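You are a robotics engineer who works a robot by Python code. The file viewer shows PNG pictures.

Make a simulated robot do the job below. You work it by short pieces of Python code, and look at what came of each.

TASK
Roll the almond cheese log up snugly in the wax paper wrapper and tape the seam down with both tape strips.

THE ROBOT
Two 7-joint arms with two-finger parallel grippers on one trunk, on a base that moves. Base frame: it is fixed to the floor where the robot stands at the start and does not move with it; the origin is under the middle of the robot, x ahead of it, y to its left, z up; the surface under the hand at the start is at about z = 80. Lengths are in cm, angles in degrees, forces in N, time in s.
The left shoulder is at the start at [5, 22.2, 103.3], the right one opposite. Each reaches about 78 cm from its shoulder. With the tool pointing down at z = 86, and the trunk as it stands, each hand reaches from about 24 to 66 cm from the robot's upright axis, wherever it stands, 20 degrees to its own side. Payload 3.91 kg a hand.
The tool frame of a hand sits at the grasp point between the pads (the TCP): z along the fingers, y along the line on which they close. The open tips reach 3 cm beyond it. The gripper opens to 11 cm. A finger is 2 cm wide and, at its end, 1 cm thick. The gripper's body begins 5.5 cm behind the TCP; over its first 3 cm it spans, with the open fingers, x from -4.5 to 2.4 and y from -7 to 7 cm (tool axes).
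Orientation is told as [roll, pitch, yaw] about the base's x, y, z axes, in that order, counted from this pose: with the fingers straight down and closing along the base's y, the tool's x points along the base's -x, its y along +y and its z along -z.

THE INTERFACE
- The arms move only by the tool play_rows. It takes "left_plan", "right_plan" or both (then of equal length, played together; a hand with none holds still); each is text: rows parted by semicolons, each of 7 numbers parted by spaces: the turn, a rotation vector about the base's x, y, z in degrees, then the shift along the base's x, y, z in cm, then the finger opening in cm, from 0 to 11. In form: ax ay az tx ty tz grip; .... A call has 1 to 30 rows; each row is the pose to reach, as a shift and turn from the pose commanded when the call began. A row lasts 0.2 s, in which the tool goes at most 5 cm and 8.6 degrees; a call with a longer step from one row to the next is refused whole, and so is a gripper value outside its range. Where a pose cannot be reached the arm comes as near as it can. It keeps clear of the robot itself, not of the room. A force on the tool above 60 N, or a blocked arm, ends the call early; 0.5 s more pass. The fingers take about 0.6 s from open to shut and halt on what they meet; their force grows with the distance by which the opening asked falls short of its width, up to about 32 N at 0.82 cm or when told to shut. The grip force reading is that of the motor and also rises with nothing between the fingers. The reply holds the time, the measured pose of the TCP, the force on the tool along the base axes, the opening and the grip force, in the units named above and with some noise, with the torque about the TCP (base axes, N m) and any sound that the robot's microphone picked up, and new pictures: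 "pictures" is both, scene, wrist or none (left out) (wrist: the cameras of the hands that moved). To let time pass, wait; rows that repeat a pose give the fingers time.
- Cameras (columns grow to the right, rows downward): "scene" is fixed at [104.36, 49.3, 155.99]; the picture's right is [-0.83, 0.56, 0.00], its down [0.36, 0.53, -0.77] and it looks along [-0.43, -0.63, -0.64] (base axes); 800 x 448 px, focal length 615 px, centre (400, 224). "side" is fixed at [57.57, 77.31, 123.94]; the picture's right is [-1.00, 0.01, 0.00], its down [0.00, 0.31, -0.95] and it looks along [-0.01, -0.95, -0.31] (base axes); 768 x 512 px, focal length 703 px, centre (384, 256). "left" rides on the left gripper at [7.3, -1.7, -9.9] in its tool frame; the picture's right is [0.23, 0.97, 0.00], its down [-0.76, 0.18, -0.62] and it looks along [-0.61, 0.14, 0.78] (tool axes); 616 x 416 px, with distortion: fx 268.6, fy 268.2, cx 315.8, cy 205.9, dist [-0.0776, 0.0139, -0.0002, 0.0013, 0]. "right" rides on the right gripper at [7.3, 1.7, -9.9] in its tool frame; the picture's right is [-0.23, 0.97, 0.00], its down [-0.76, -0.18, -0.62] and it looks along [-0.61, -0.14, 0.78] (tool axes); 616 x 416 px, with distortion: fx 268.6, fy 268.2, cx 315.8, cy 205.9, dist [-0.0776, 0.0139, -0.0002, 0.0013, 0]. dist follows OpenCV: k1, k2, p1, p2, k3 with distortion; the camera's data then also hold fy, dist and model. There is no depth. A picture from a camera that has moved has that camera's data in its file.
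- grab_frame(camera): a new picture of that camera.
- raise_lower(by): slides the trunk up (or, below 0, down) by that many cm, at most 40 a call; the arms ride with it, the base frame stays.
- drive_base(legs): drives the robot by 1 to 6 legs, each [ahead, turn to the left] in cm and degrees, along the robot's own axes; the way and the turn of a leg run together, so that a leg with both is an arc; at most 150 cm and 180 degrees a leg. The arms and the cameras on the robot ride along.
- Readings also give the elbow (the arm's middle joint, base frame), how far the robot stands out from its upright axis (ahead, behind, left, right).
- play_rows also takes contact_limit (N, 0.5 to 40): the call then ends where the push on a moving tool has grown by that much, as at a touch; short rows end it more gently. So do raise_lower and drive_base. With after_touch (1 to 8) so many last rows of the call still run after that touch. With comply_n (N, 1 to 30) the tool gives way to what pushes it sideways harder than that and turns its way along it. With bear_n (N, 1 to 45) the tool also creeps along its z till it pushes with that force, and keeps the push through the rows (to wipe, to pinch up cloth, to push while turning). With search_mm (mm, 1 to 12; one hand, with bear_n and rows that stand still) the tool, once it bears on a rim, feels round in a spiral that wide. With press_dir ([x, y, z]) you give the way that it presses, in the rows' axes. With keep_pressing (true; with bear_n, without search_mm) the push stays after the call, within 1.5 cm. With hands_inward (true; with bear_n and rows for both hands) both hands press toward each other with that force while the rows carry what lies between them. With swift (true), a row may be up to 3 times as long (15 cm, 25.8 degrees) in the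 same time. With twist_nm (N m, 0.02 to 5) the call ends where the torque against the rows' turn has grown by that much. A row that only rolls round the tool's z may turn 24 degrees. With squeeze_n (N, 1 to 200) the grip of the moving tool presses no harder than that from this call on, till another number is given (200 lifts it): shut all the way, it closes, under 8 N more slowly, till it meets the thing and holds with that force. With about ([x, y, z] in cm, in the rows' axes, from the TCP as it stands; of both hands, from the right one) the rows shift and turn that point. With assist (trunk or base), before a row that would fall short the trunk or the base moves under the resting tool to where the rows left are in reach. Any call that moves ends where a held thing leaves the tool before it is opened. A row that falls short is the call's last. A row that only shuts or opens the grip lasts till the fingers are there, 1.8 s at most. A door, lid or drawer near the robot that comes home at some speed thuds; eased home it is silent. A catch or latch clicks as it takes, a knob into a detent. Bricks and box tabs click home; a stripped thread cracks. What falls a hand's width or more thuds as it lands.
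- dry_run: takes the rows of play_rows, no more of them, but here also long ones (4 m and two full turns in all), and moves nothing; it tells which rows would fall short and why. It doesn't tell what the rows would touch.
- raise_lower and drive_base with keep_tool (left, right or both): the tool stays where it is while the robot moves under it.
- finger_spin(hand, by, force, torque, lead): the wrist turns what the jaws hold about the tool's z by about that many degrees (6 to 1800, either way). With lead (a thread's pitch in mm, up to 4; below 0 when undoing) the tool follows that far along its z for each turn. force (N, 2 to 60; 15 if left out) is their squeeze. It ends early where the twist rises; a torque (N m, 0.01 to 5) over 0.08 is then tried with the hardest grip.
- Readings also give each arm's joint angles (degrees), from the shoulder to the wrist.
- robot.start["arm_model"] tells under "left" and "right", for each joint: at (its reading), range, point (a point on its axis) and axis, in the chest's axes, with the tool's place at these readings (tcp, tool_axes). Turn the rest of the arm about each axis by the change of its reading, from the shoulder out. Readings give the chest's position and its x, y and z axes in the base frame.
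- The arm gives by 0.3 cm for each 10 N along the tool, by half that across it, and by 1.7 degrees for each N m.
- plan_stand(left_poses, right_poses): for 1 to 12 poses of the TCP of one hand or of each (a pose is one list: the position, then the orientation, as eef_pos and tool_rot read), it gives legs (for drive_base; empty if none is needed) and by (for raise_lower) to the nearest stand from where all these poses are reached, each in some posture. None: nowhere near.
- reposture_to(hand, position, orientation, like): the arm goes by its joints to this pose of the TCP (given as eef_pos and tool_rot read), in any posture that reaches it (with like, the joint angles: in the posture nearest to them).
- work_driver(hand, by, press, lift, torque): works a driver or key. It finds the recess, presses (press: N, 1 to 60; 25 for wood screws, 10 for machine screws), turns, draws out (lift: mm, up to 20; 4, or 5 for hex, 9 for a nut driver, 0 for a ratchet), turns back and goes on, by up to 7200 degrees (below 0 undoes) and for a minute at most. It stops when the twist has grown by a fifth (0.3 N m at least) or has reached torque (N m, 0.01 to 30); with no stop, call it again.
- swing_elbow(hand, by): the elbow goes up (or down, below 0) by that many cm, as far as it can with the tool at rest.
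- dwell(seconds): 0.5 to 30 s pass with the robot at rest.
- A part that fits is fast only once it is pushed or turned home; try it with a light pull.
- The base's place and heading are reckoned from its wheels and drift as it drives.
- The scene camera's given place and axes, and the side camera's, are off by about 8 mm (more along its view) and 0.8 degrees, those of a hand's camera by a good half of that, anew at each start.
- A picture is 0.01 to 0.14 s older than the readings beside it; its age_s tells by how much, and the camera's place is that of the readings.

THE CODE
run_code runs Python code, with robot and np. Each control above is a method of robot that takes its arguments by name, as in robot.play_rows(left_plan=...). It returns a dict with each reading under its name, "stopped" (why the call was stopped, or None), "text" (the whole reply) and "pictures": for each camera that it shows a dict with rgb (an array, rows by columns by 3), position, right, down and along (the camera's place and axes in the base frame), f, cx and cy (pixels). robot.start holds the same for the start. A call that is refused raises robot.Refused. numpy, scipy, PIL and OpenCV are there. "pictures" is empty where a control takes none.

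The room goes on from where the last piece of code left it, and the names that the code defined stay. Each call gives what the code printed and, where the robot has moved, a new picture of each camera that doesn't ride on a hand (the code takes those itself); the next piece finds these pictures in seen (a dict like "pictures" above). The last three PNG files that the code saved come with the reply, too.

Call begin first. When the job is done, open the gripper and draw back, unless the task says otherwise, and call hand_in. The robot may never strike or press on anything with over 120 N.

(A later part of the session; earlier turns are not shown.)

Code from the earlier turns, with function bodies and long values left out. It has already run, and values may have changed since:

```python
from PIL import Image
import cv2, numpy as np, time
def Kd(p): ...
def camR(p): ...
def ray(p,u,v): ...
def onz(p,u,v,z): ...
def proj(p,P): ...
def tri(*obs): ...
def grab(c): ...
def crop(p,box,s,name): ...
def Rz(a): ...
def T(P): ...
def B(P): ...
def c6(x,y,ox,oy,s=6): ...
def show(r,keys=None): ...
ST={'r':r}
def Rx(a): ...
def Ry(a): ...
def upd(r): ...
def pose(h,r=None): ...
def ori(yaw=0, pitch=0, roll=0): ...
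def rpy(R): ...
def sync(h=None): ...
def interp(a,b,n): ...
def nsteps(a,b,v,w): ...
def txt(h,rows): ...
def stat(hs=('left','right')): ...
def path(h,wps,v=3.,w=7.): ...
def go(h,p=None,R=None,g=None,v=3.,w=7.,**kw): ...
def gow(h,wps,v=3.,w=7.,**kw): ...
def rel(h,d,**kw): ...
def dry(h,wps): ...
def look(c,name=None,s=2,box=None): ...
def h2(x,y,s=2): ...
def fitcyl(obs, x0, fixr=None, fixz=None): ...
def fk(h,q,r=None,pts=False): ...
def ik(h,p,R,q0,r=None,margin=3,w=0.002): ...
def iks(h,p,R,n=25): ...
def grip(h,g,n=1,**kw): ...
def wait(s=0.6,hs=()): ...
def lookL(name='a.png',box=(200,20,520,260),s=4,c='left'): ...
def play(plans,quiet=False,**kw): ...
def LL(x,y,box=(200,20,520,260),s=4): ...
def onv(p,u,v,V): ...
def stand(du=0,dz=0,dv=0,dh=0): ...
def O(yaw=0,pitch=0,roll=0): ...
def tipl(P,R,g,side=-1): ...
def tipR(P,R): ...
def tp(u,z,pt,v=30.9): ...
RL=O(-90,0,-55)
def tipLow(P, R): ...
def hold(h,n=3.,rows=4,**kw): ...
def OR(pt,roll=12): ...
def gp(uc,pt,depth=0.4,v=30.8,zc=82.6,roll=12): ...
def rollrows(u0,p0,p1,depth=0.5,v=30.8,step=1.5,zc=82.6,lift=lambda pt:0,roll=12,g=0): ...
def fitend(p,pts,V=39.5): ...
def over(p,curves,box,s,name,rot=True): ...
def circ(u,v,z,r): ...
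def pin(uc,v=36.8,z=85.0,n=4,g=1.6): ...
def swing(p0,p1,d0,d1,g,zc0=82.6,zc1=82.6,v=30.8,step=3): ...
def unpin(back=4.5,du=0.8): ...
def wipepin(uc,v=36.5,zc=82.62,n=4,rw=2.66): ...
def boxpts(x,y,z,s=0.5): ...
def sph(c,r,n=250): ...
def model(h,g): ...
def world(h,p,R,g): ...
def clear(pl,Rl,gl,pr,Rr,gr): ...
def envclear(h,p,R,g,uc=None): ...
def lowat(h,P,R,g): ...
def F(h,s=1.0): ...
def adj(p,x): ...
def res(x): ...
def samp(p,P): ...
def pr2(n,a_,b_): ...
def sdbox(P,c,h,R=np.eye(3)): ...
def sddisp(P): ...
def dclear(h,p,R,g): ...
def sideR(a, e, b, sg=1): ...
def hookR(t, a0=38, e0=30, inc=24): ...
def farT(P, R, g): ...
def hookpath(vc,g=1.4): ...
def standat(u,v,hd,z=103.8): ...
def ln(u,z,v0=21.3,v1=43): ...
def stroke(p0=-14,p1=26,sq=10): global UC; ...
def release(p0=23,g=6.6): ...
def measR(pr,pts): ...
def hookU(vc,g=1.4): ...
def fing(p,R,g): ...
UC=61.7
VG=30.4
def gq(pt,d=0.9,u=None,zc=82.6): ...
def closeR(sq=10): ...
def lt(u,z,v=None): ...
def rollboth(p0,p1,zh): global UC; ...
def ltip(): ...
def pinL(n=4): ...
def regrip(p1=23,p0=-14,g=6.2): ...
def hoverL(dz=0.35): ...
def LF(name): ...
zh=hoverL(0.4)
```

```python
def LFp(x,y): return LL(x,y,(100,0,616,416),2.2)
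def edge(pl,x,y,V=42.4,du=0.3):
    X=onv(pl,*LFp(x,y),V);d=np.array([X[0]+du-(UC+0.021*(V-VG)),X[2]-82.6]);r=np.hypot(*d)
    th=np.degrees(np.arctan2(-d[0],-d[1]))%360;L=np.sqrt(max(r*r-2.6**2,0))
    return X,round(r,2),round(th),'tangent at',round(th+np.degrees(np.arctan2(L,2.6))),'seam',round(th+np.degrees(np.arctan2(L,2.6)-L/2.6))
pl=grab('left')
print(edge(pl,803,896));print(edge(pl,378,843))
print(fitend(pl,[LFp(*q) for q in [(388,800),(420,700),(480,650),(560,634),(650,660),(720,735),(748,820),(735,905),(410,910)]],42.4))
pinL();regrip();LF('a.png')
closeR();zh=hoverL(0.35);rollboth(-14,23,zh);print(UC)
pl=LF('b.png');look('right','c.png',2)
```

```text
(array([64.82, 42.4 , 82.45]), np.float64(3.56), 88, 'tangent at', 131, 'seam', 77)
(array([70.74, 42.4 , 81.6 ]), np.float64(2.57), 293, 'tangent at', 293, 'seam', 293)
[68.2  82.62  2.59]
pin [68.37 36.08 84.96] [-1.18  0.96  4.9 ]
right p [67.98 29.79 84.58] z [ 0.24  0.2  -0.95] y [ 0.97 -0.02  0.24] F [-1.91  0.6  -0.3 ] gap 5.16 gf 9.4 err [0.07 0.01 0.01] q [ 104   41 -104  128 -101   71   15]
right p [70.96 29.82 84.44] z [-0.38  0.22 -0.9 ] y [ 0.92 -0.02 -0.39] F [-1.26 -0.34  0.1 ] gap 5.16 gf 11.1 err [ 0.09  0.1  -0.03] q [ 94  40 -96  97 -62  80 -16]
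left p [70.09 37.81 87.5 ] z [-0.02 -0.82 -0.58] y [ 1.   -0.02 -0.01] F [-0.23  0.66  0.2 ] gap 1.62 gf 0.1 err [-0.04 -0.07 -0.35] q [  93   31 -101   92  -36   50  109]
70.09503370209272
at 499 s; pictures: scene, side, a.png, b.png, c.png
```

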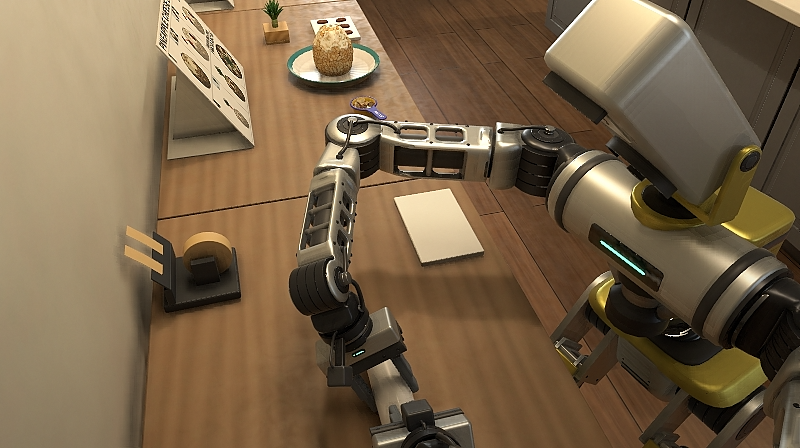

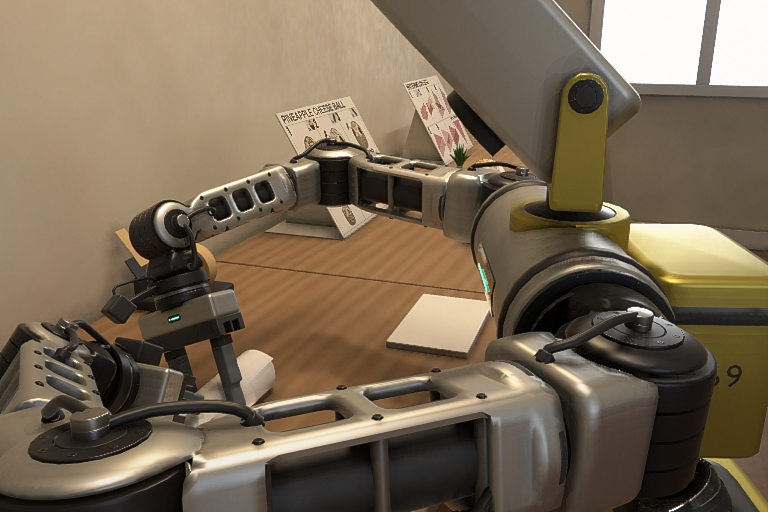

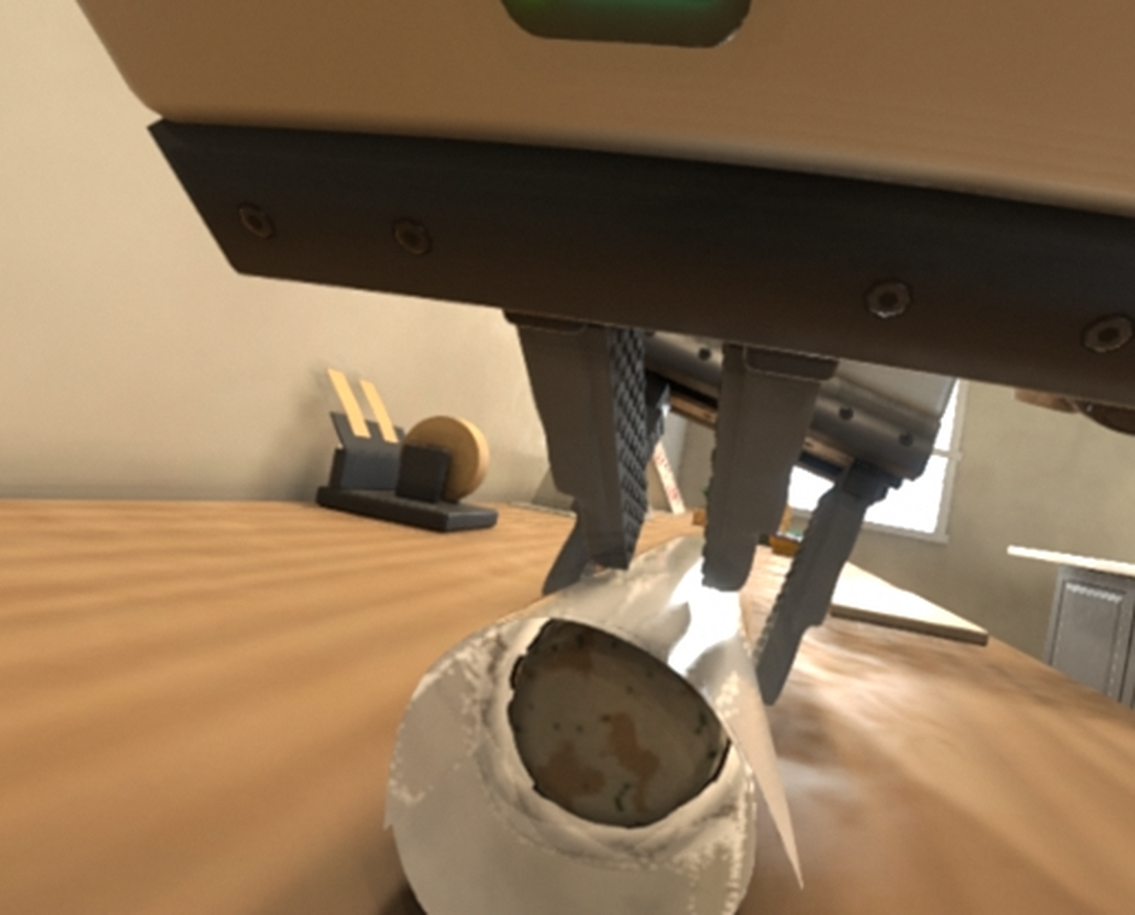

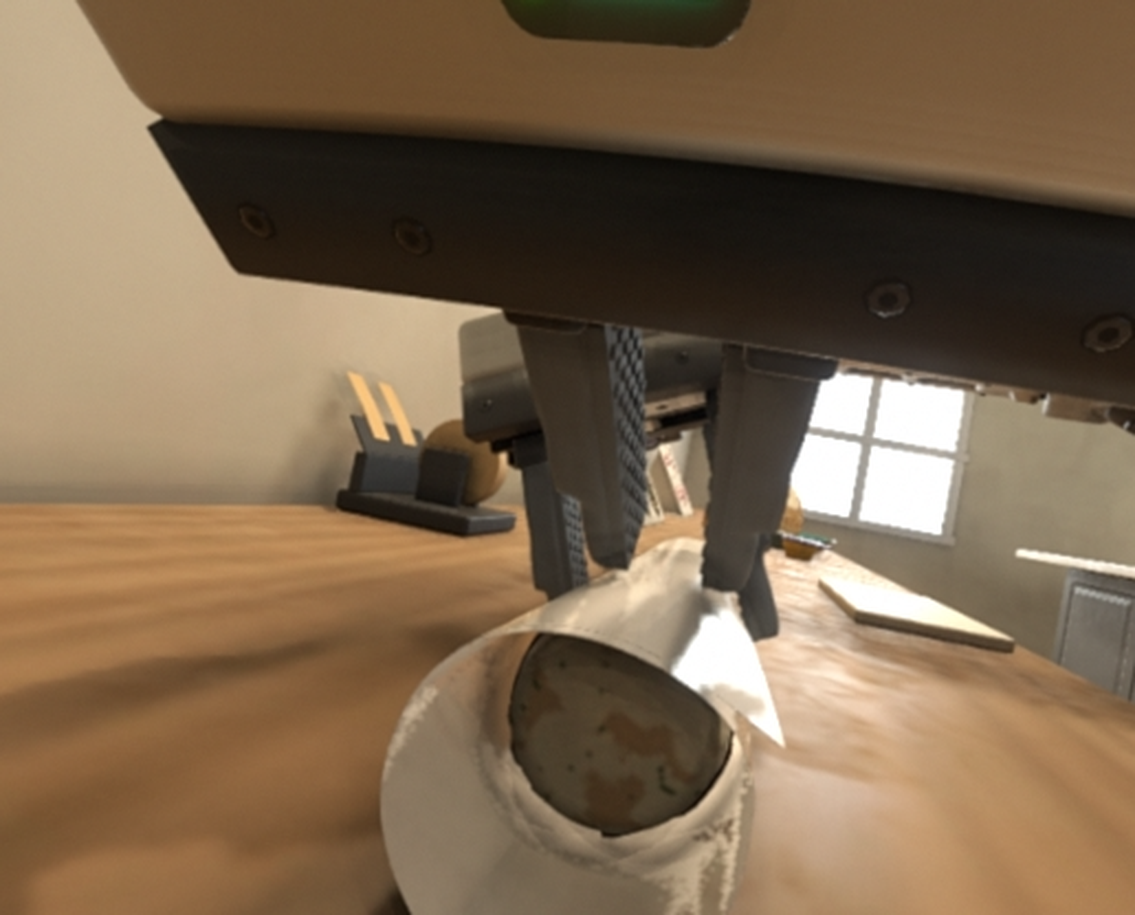

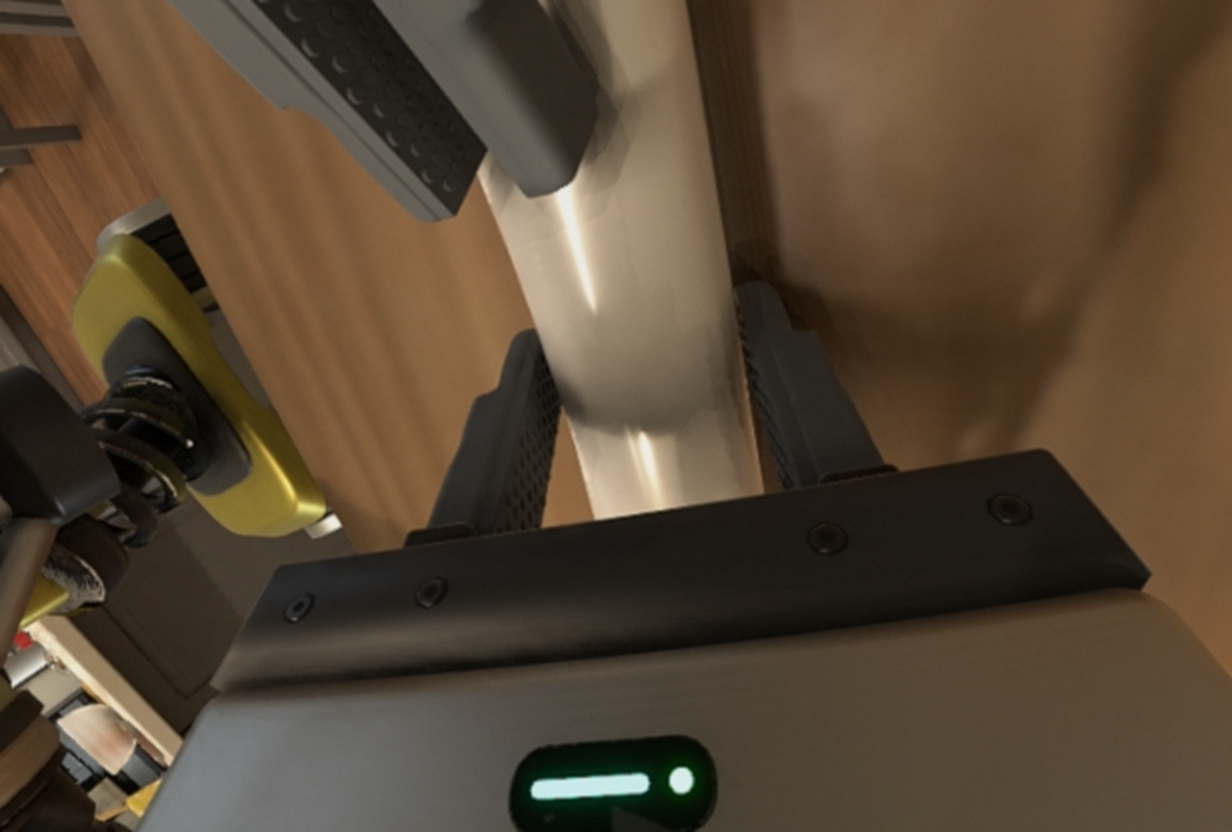

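```python
print(edge(pl,783,745))
pinL();regrip(23,-10,6.4);wait(0.5);pl=LF('a.png');look('right','b.png',2);print(T(ST['r']['chest position']))
```

```text
(array([67.29, 42.4 , 84.27]), np.float64(3.22), 121, 'tangent at', 157, 'seam', 116)
pin [70.06 36.04 85.01] [ 1.75 -0.45  3.6 ]
[ 28.69  28.54 102.21]
at 505 s; pictures: scene, side, a.png, b.png
```

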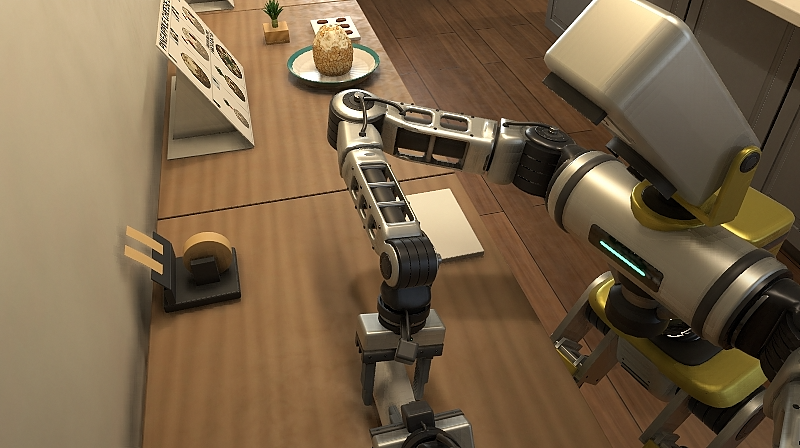

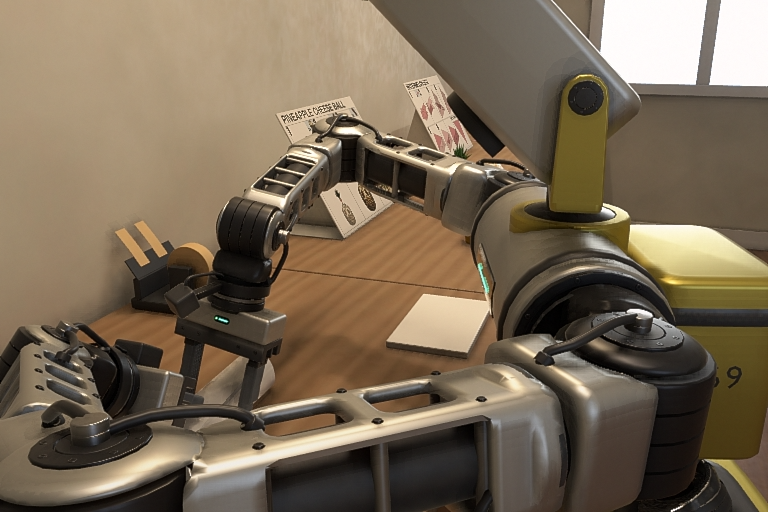

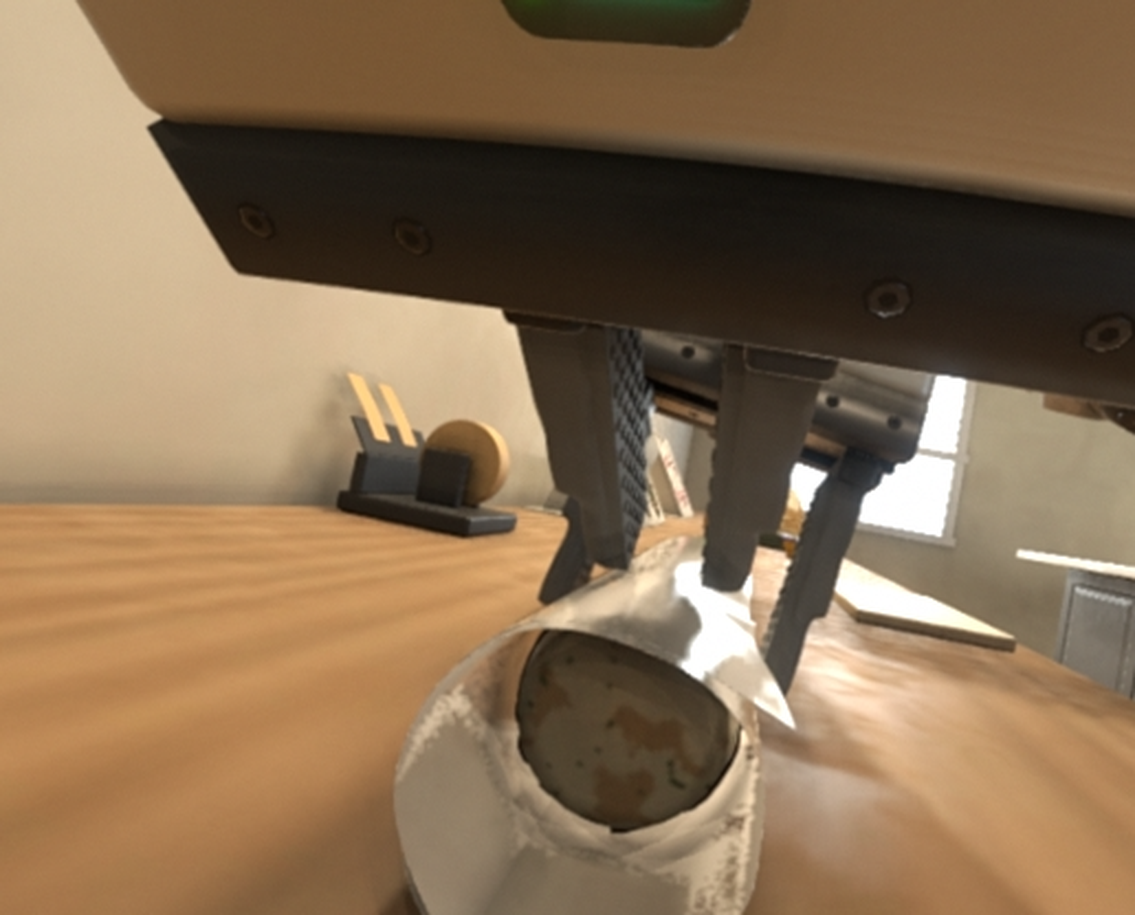

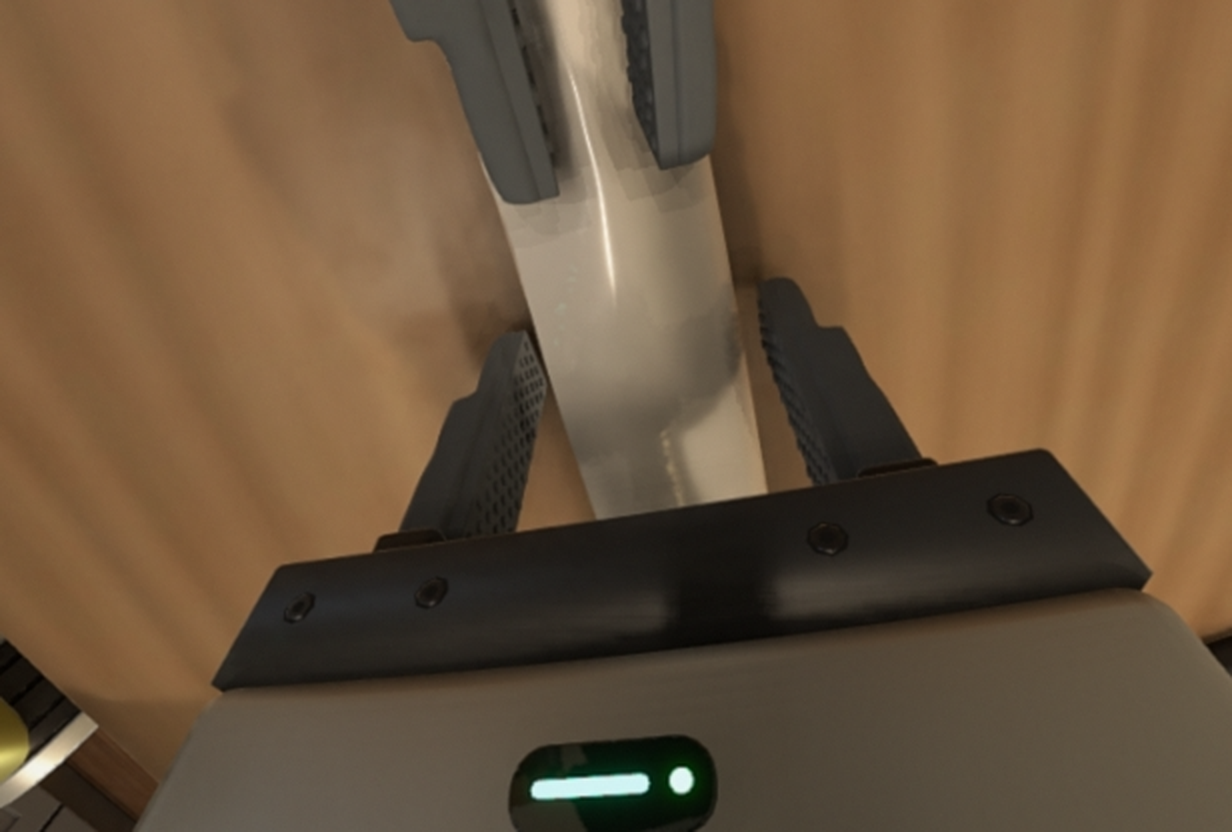

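```python
closeR();zh=hoverL(0.4);rollboth(-10,18,zh);print(UC)
pl=LF('a.png')
VP=34.6
go('left',lt(UC-0.05,zh),RL,v=0.3)
pinL(4.5)
pl=LF('b.png');look('right','c.png',2)
```

```text
right p [69.82 30.06 84.75] z [ 0.17  0.21 -0.96] y [ 0.98 -0.02  0.17] F [-2.75 -0.01 -0.1 ] gap 5.08 gf 9.3 err [0.09 0.27 0.15] q [ 103   42 -103  122  -95   70    8]
right p [72.09 29.89 84.51] z [-0.3   0.21 -0.93] y [ 0.95 -0.02 -0.31] F [0.57 0.2  1.2 ] gap 5.09 gf 8.9 err [ 0.11  0.15 -0.02] q [ 96  40 -98  98 -65  78 -16]
left p [71.27 37.85 87.64] z [-0.02 -0.82 -0.58] y [ 1.   -0.02 -0.  ] F [0.47 0.17 0.1 ] gap 1.57 gf 0.0 err [-0.13 -0.03 -0.32] q [  93   29 -101   89  -36   51  108]
71.3656333975446
left p [71.36 36.44 87.66] z [-0.02 -0.82 -0.58] y [ 1.   -0.02 -0.  ] F [ 0.46 -1.01 -0.9 ] gap 1.57 gf 0.0 err [ 0.   -0.04 -0.3 ] q [  93   27 -101   89  -36   50  110]
pin [71.28 34.56 84.87] [-0.51  0.56  3.5 ]
at 515 s; pictures: scene, side, a.png, b.png, c.png
```

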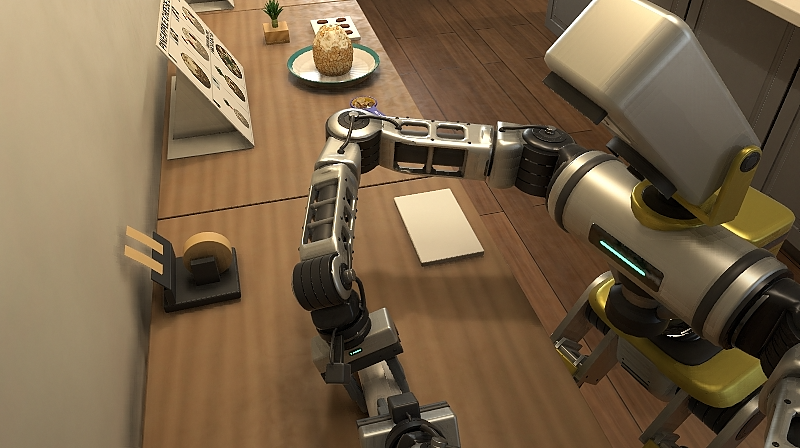

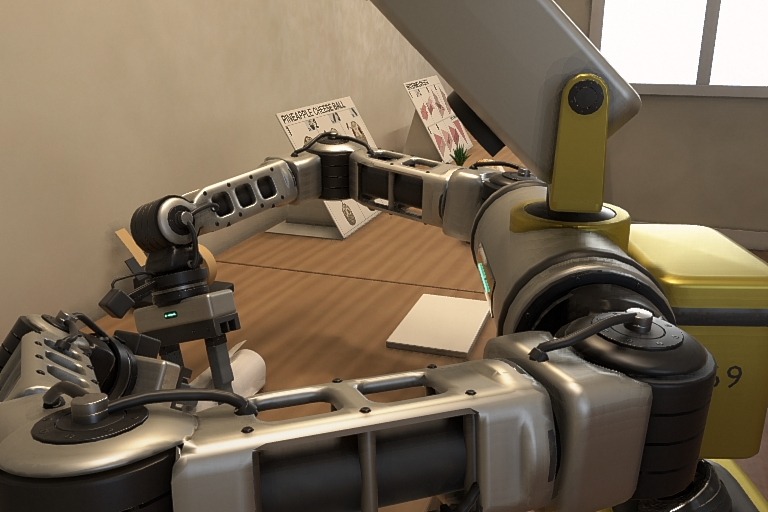

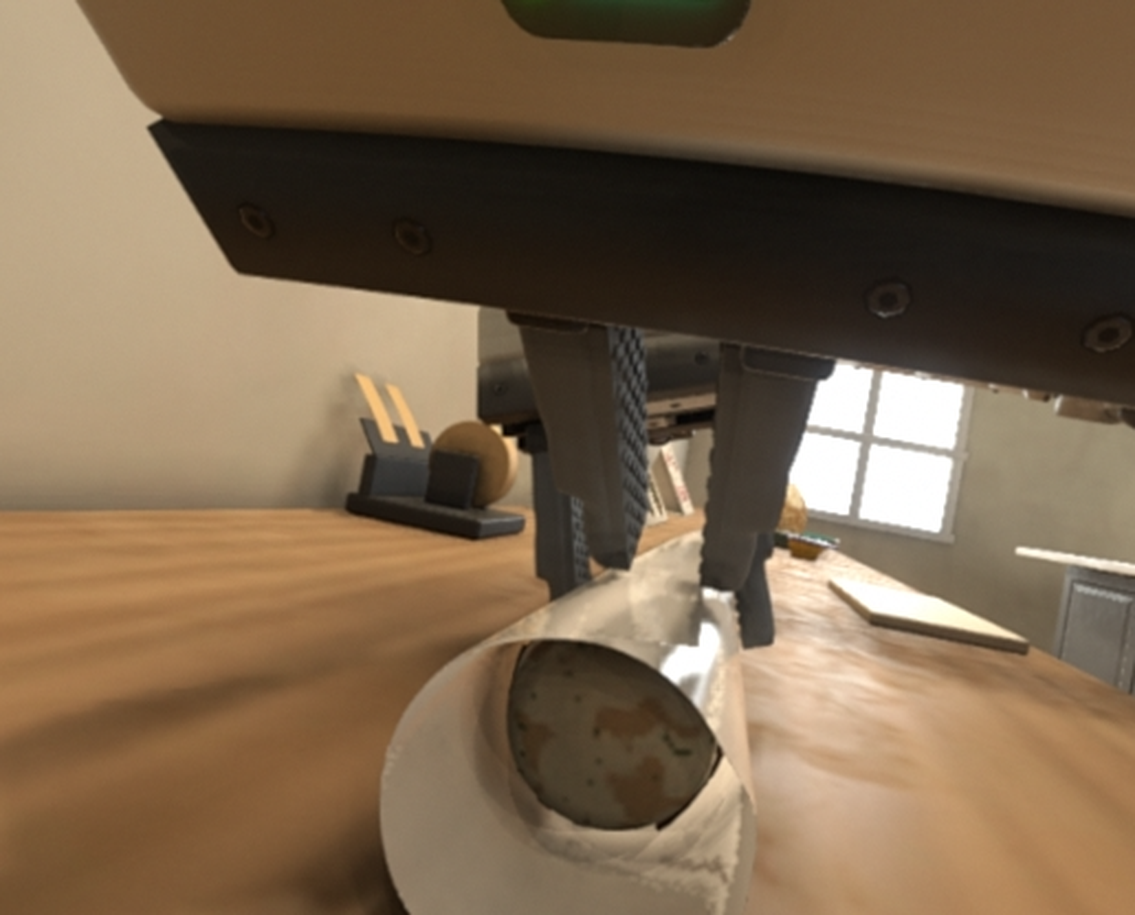

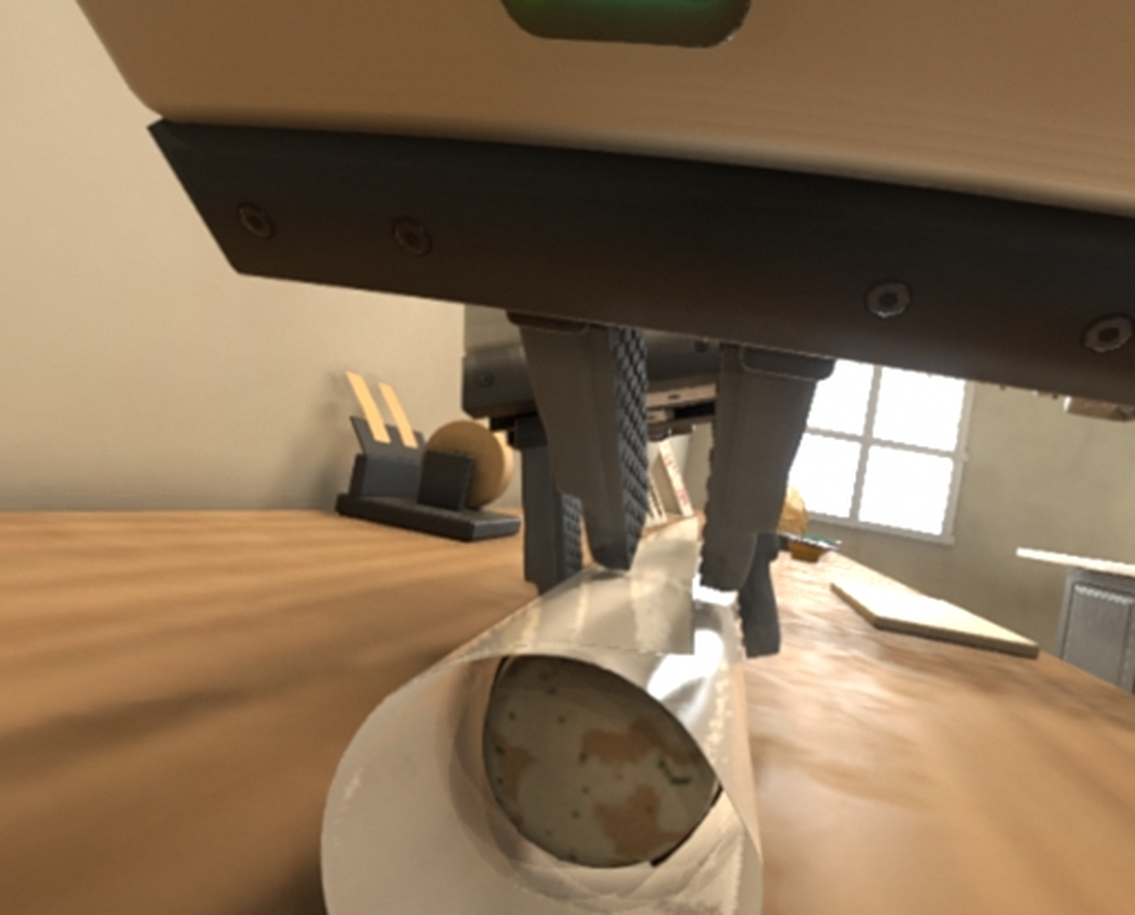

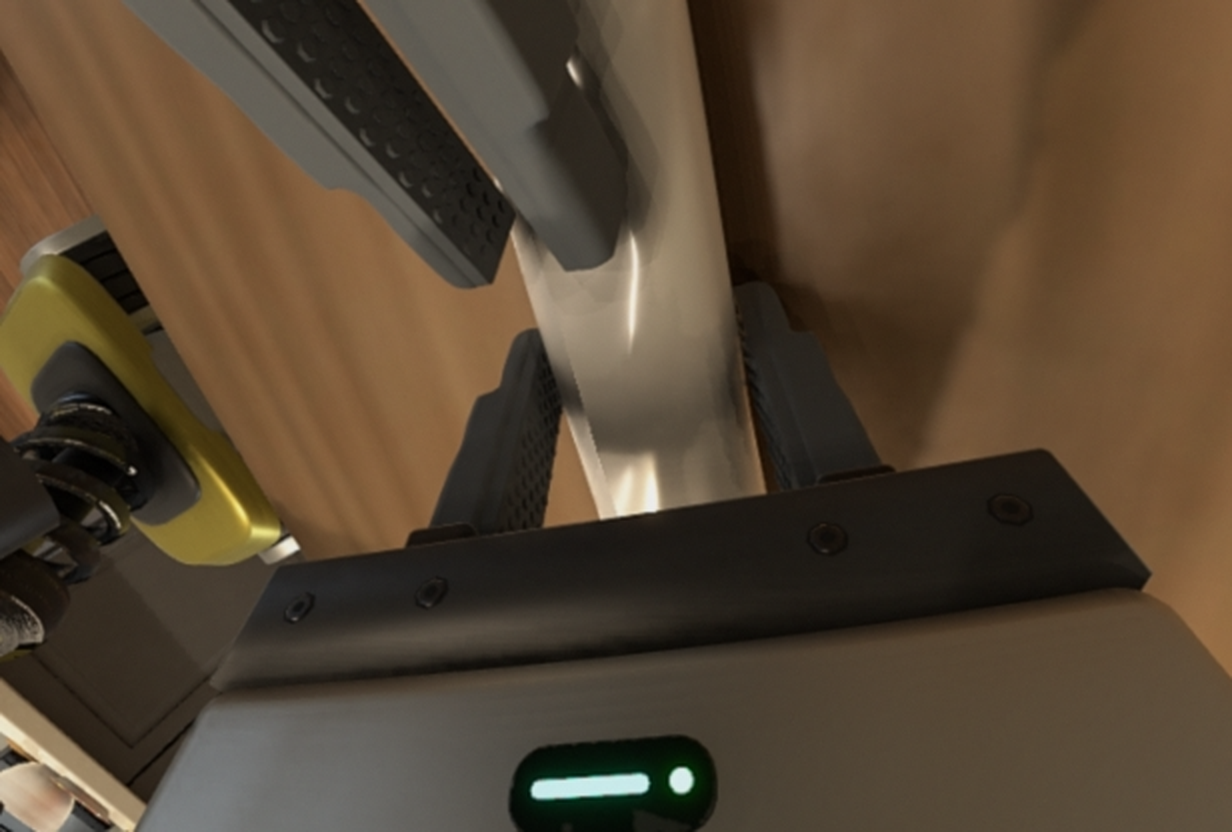

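```python
print(edge(pl,694,654))
print(fitend(pl,[LFp(*q) for q in [(322,840),(345,750),(400,690),(470,660),(560,654),(640,685),(700,745),(750,830),(762,900),(335,910)]],42.4))
ps=grab('side');crop(ps,(130,300,300,430),7,'a.png')
pc=grab('scene');crop(pc,(320,330,460,448),8,'b.png')
crop(pl,(230,20,390,200),6,'c.png');Image.open('c.png').rotate(180).save('c.png')
```

```text
(array([69.86, 42.4 , 85.4 ]), np.float64(3.16), 153, 'tangent at', 187, 'seam', 148)
[71.18 82.57  2.51]
at 515 s; pictures: a.png, b.png, c.png
```

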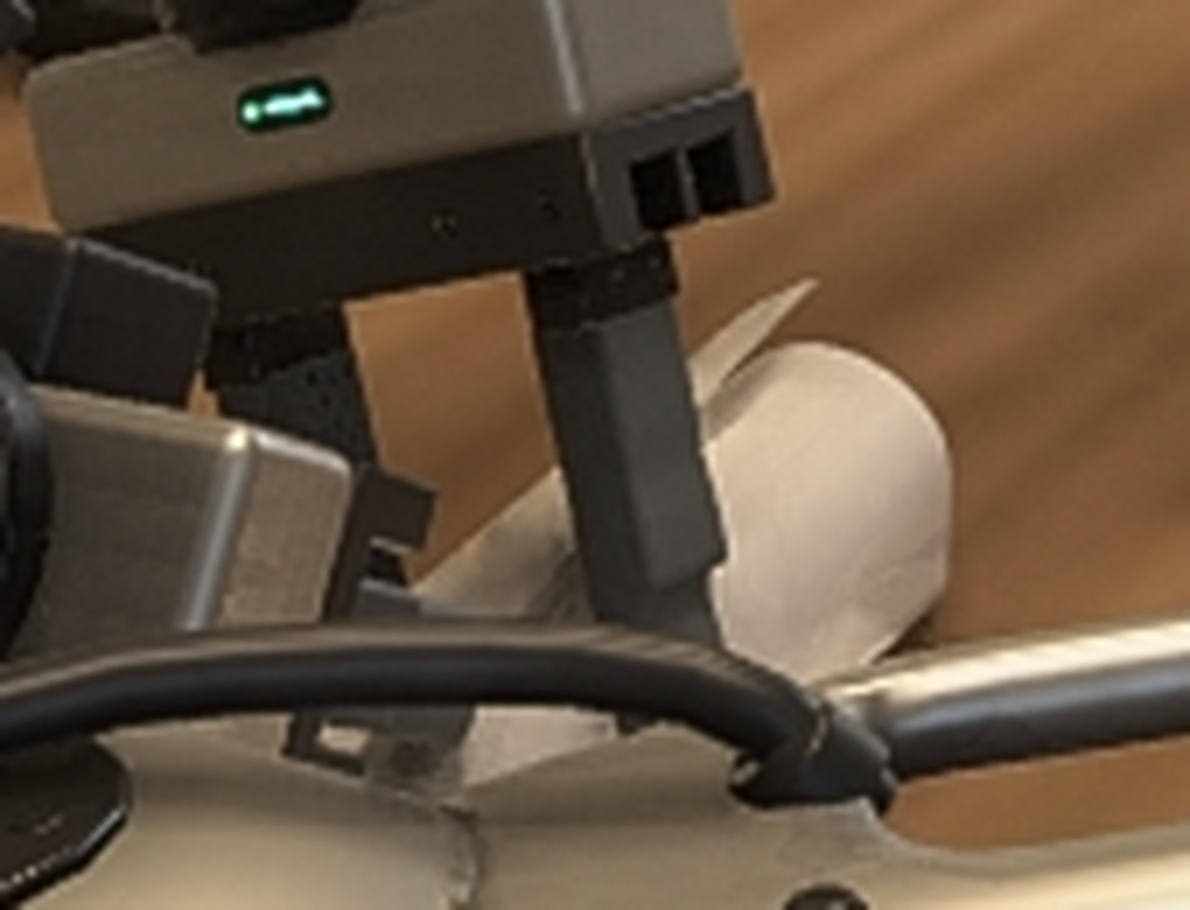

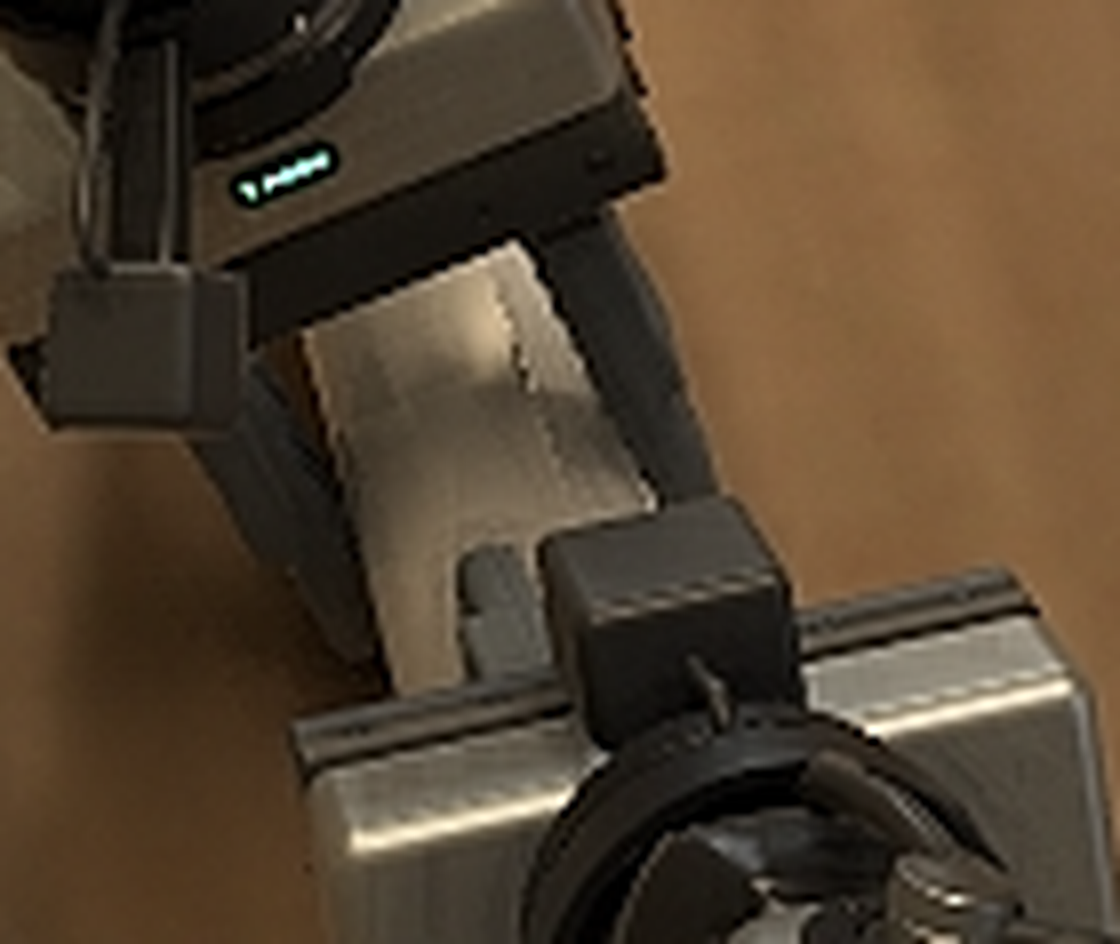

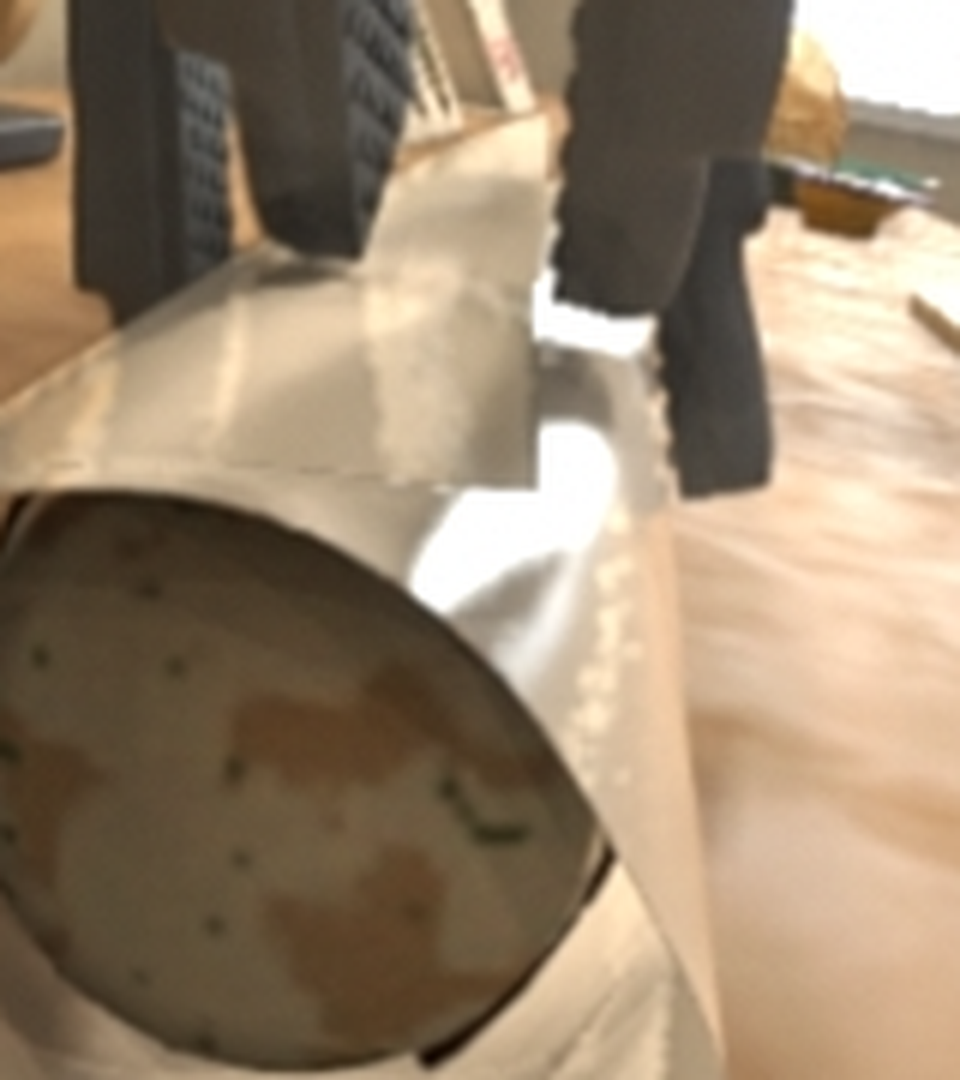

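```python
def lfar(u,z,tilt,g,v=None):
    # (u,z): lowest inner edge of the left's far finger
    R=O(-90,tilt,-55); P=np.array([u,VP if v is None else v,z])
    return P-3*R[:,2]-R[:,0]-g/2*R[:,1],R,g
sync('left');t=ltip();print(t)
for tl in (0,12,22):
    p,R,g=lfar(UC+0.8,85.2,tl,1.6);print(tl,[clear(p,R,g,*gq(pt),5.1) for pt in (18,8,-2)],envclear('left',p,R,g))
gow('left',[lfar(t[0]+0.8,85.25,0,1.6)],v=0.2,quiet=True)
gow('left',[lfar(t[0]+0.8,85.35,22,1.6)],v=0.3,w=2)
LF('a.png')
```

```text
[71.28 34.56 84.87]
0 [np.float64(2.65), np.float64(2.21), np.float64(1.72)] {'Ftab': np.float64(5.2), 'Btab': np.float64(4.97), 'Froll': np.float64(-0.28), 'Broll': np.float64(3.25)}
12 [np.float64(2.24), np.float64(1.7), np.float64(1.71)] {'Ftab': np.float64(4.99), 'Btab': np.float64(5.47), 'Froll': np.float64(-0.28), 'Broll': np.float64(3.4)}
22 [np.float64(1.77), np.float64(1.69), np.float64(1.73)] {'Ftab': np.float64(4.83), 'Btab': np.float64(5.83), 'Froll': np.float64(-0.28), 'Broll': np.float64(3.43)}
left p [72.35 36.46 87.91] z [-0.23 -0.81 -0.53] y [ 0.93 -0.02 -0.38] F [-0.11 -0.89  0.  ] gap 1.57 gf 0.1 err [ 0.03 -0.02 -0.09] q [  92   19 -101   72  -26   68  118]
at 518 s; pictures: scene, side, a.png
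```

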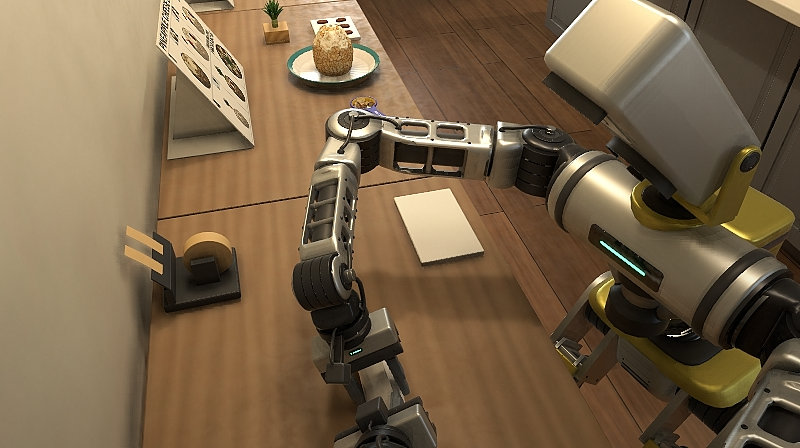

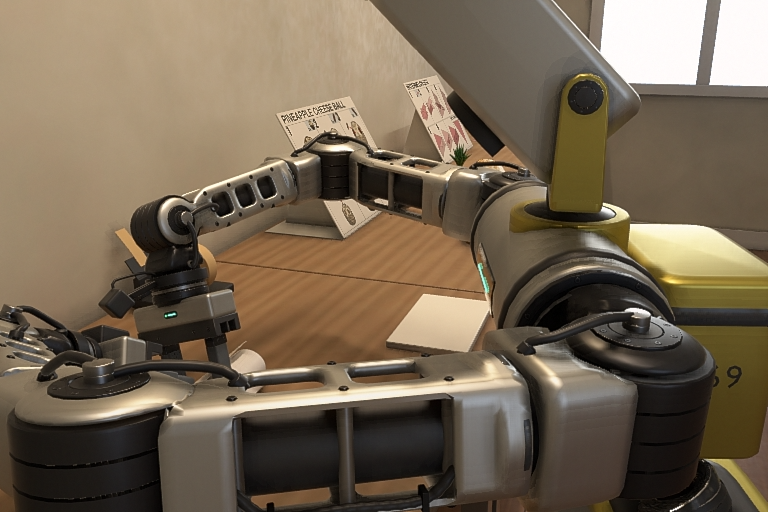

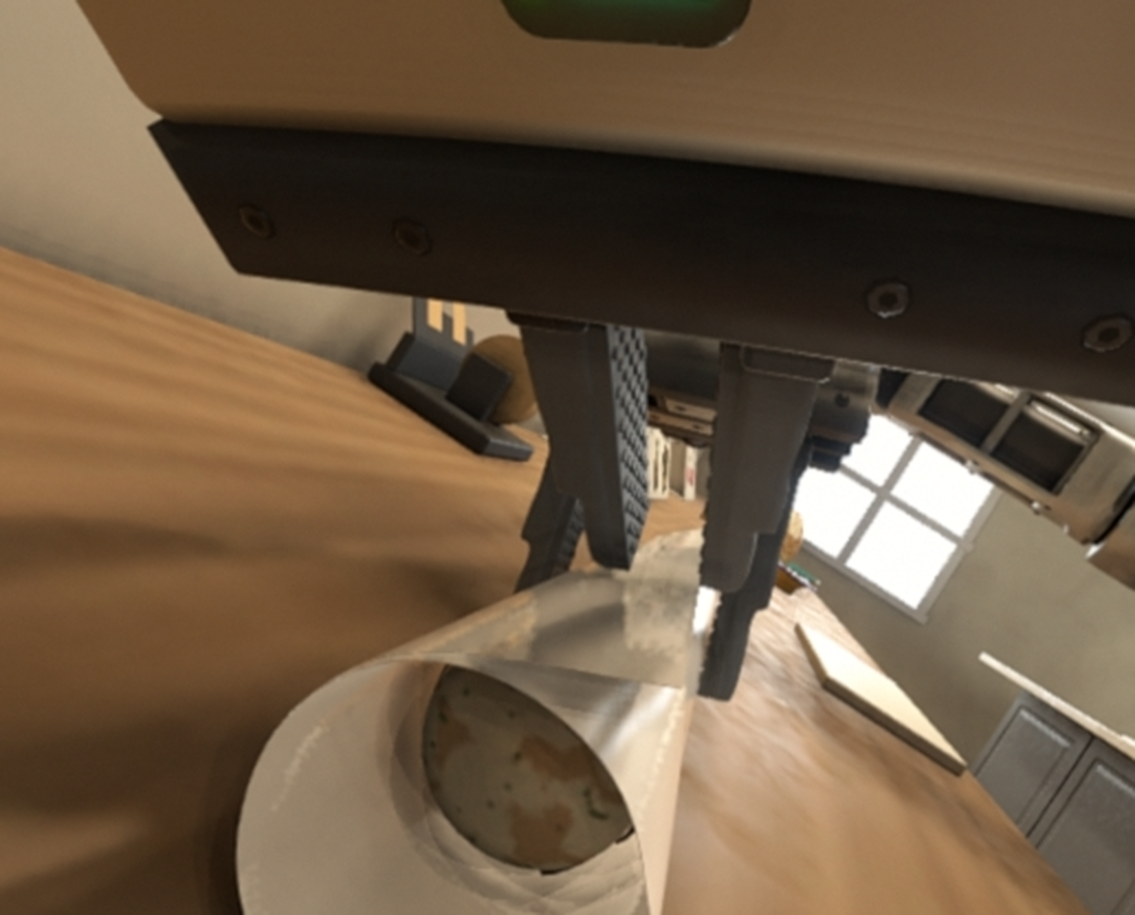

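```python
gow('left',[lfar(UC+0.15,85.33,22,1.6)],v=0.15,w=2)
LF('a.png')
rows,U1=rollrows(UC,18,-5,0.9,v=VG)
us=np.linspace(UC,U1,len(rows)+1)[1:]
play({'right':rows,'left':[lfar(u+0.15,85.33,22,1.6) for u in us]});UC=U1;print(UC)
LF('b.png')
```

```text
left p [71.78 36.44 87.79] z [-0.23 -0.81 -0.53] y [ 0.93 -0.02 -0.37] F [0.32 0.   1.5 ] gap 1.57 gf 0.4 err [ 0.01 -0.04 -0.19] q [  92   20 -102   74  -26   67  119]
right p [70.2  29.9  84.57] z [ 0.09  0.21 -0.97] y [ 1.   -0.02  0.09] F [ 0.59  0.42 -0.1 ] gap 5.08 gf 8.5 err [ 0.07  0.1  -0.06] q [ 104   42 -104  118  -88   70    3]
left p [70.76 36.49 87.95] z [-0.23 -0.81 -0.53] y [ 0.93 -0.02 -0.37] F [-1.39 -0.27  0.4 ] gap 1.57 gf 0.0 err [ 0.04  0.01 -0.03] q [  92   22 -102   77  -26   66  120]
70.32192650485199
at 523 s; pictures: scene, side, a.png, b.png
```

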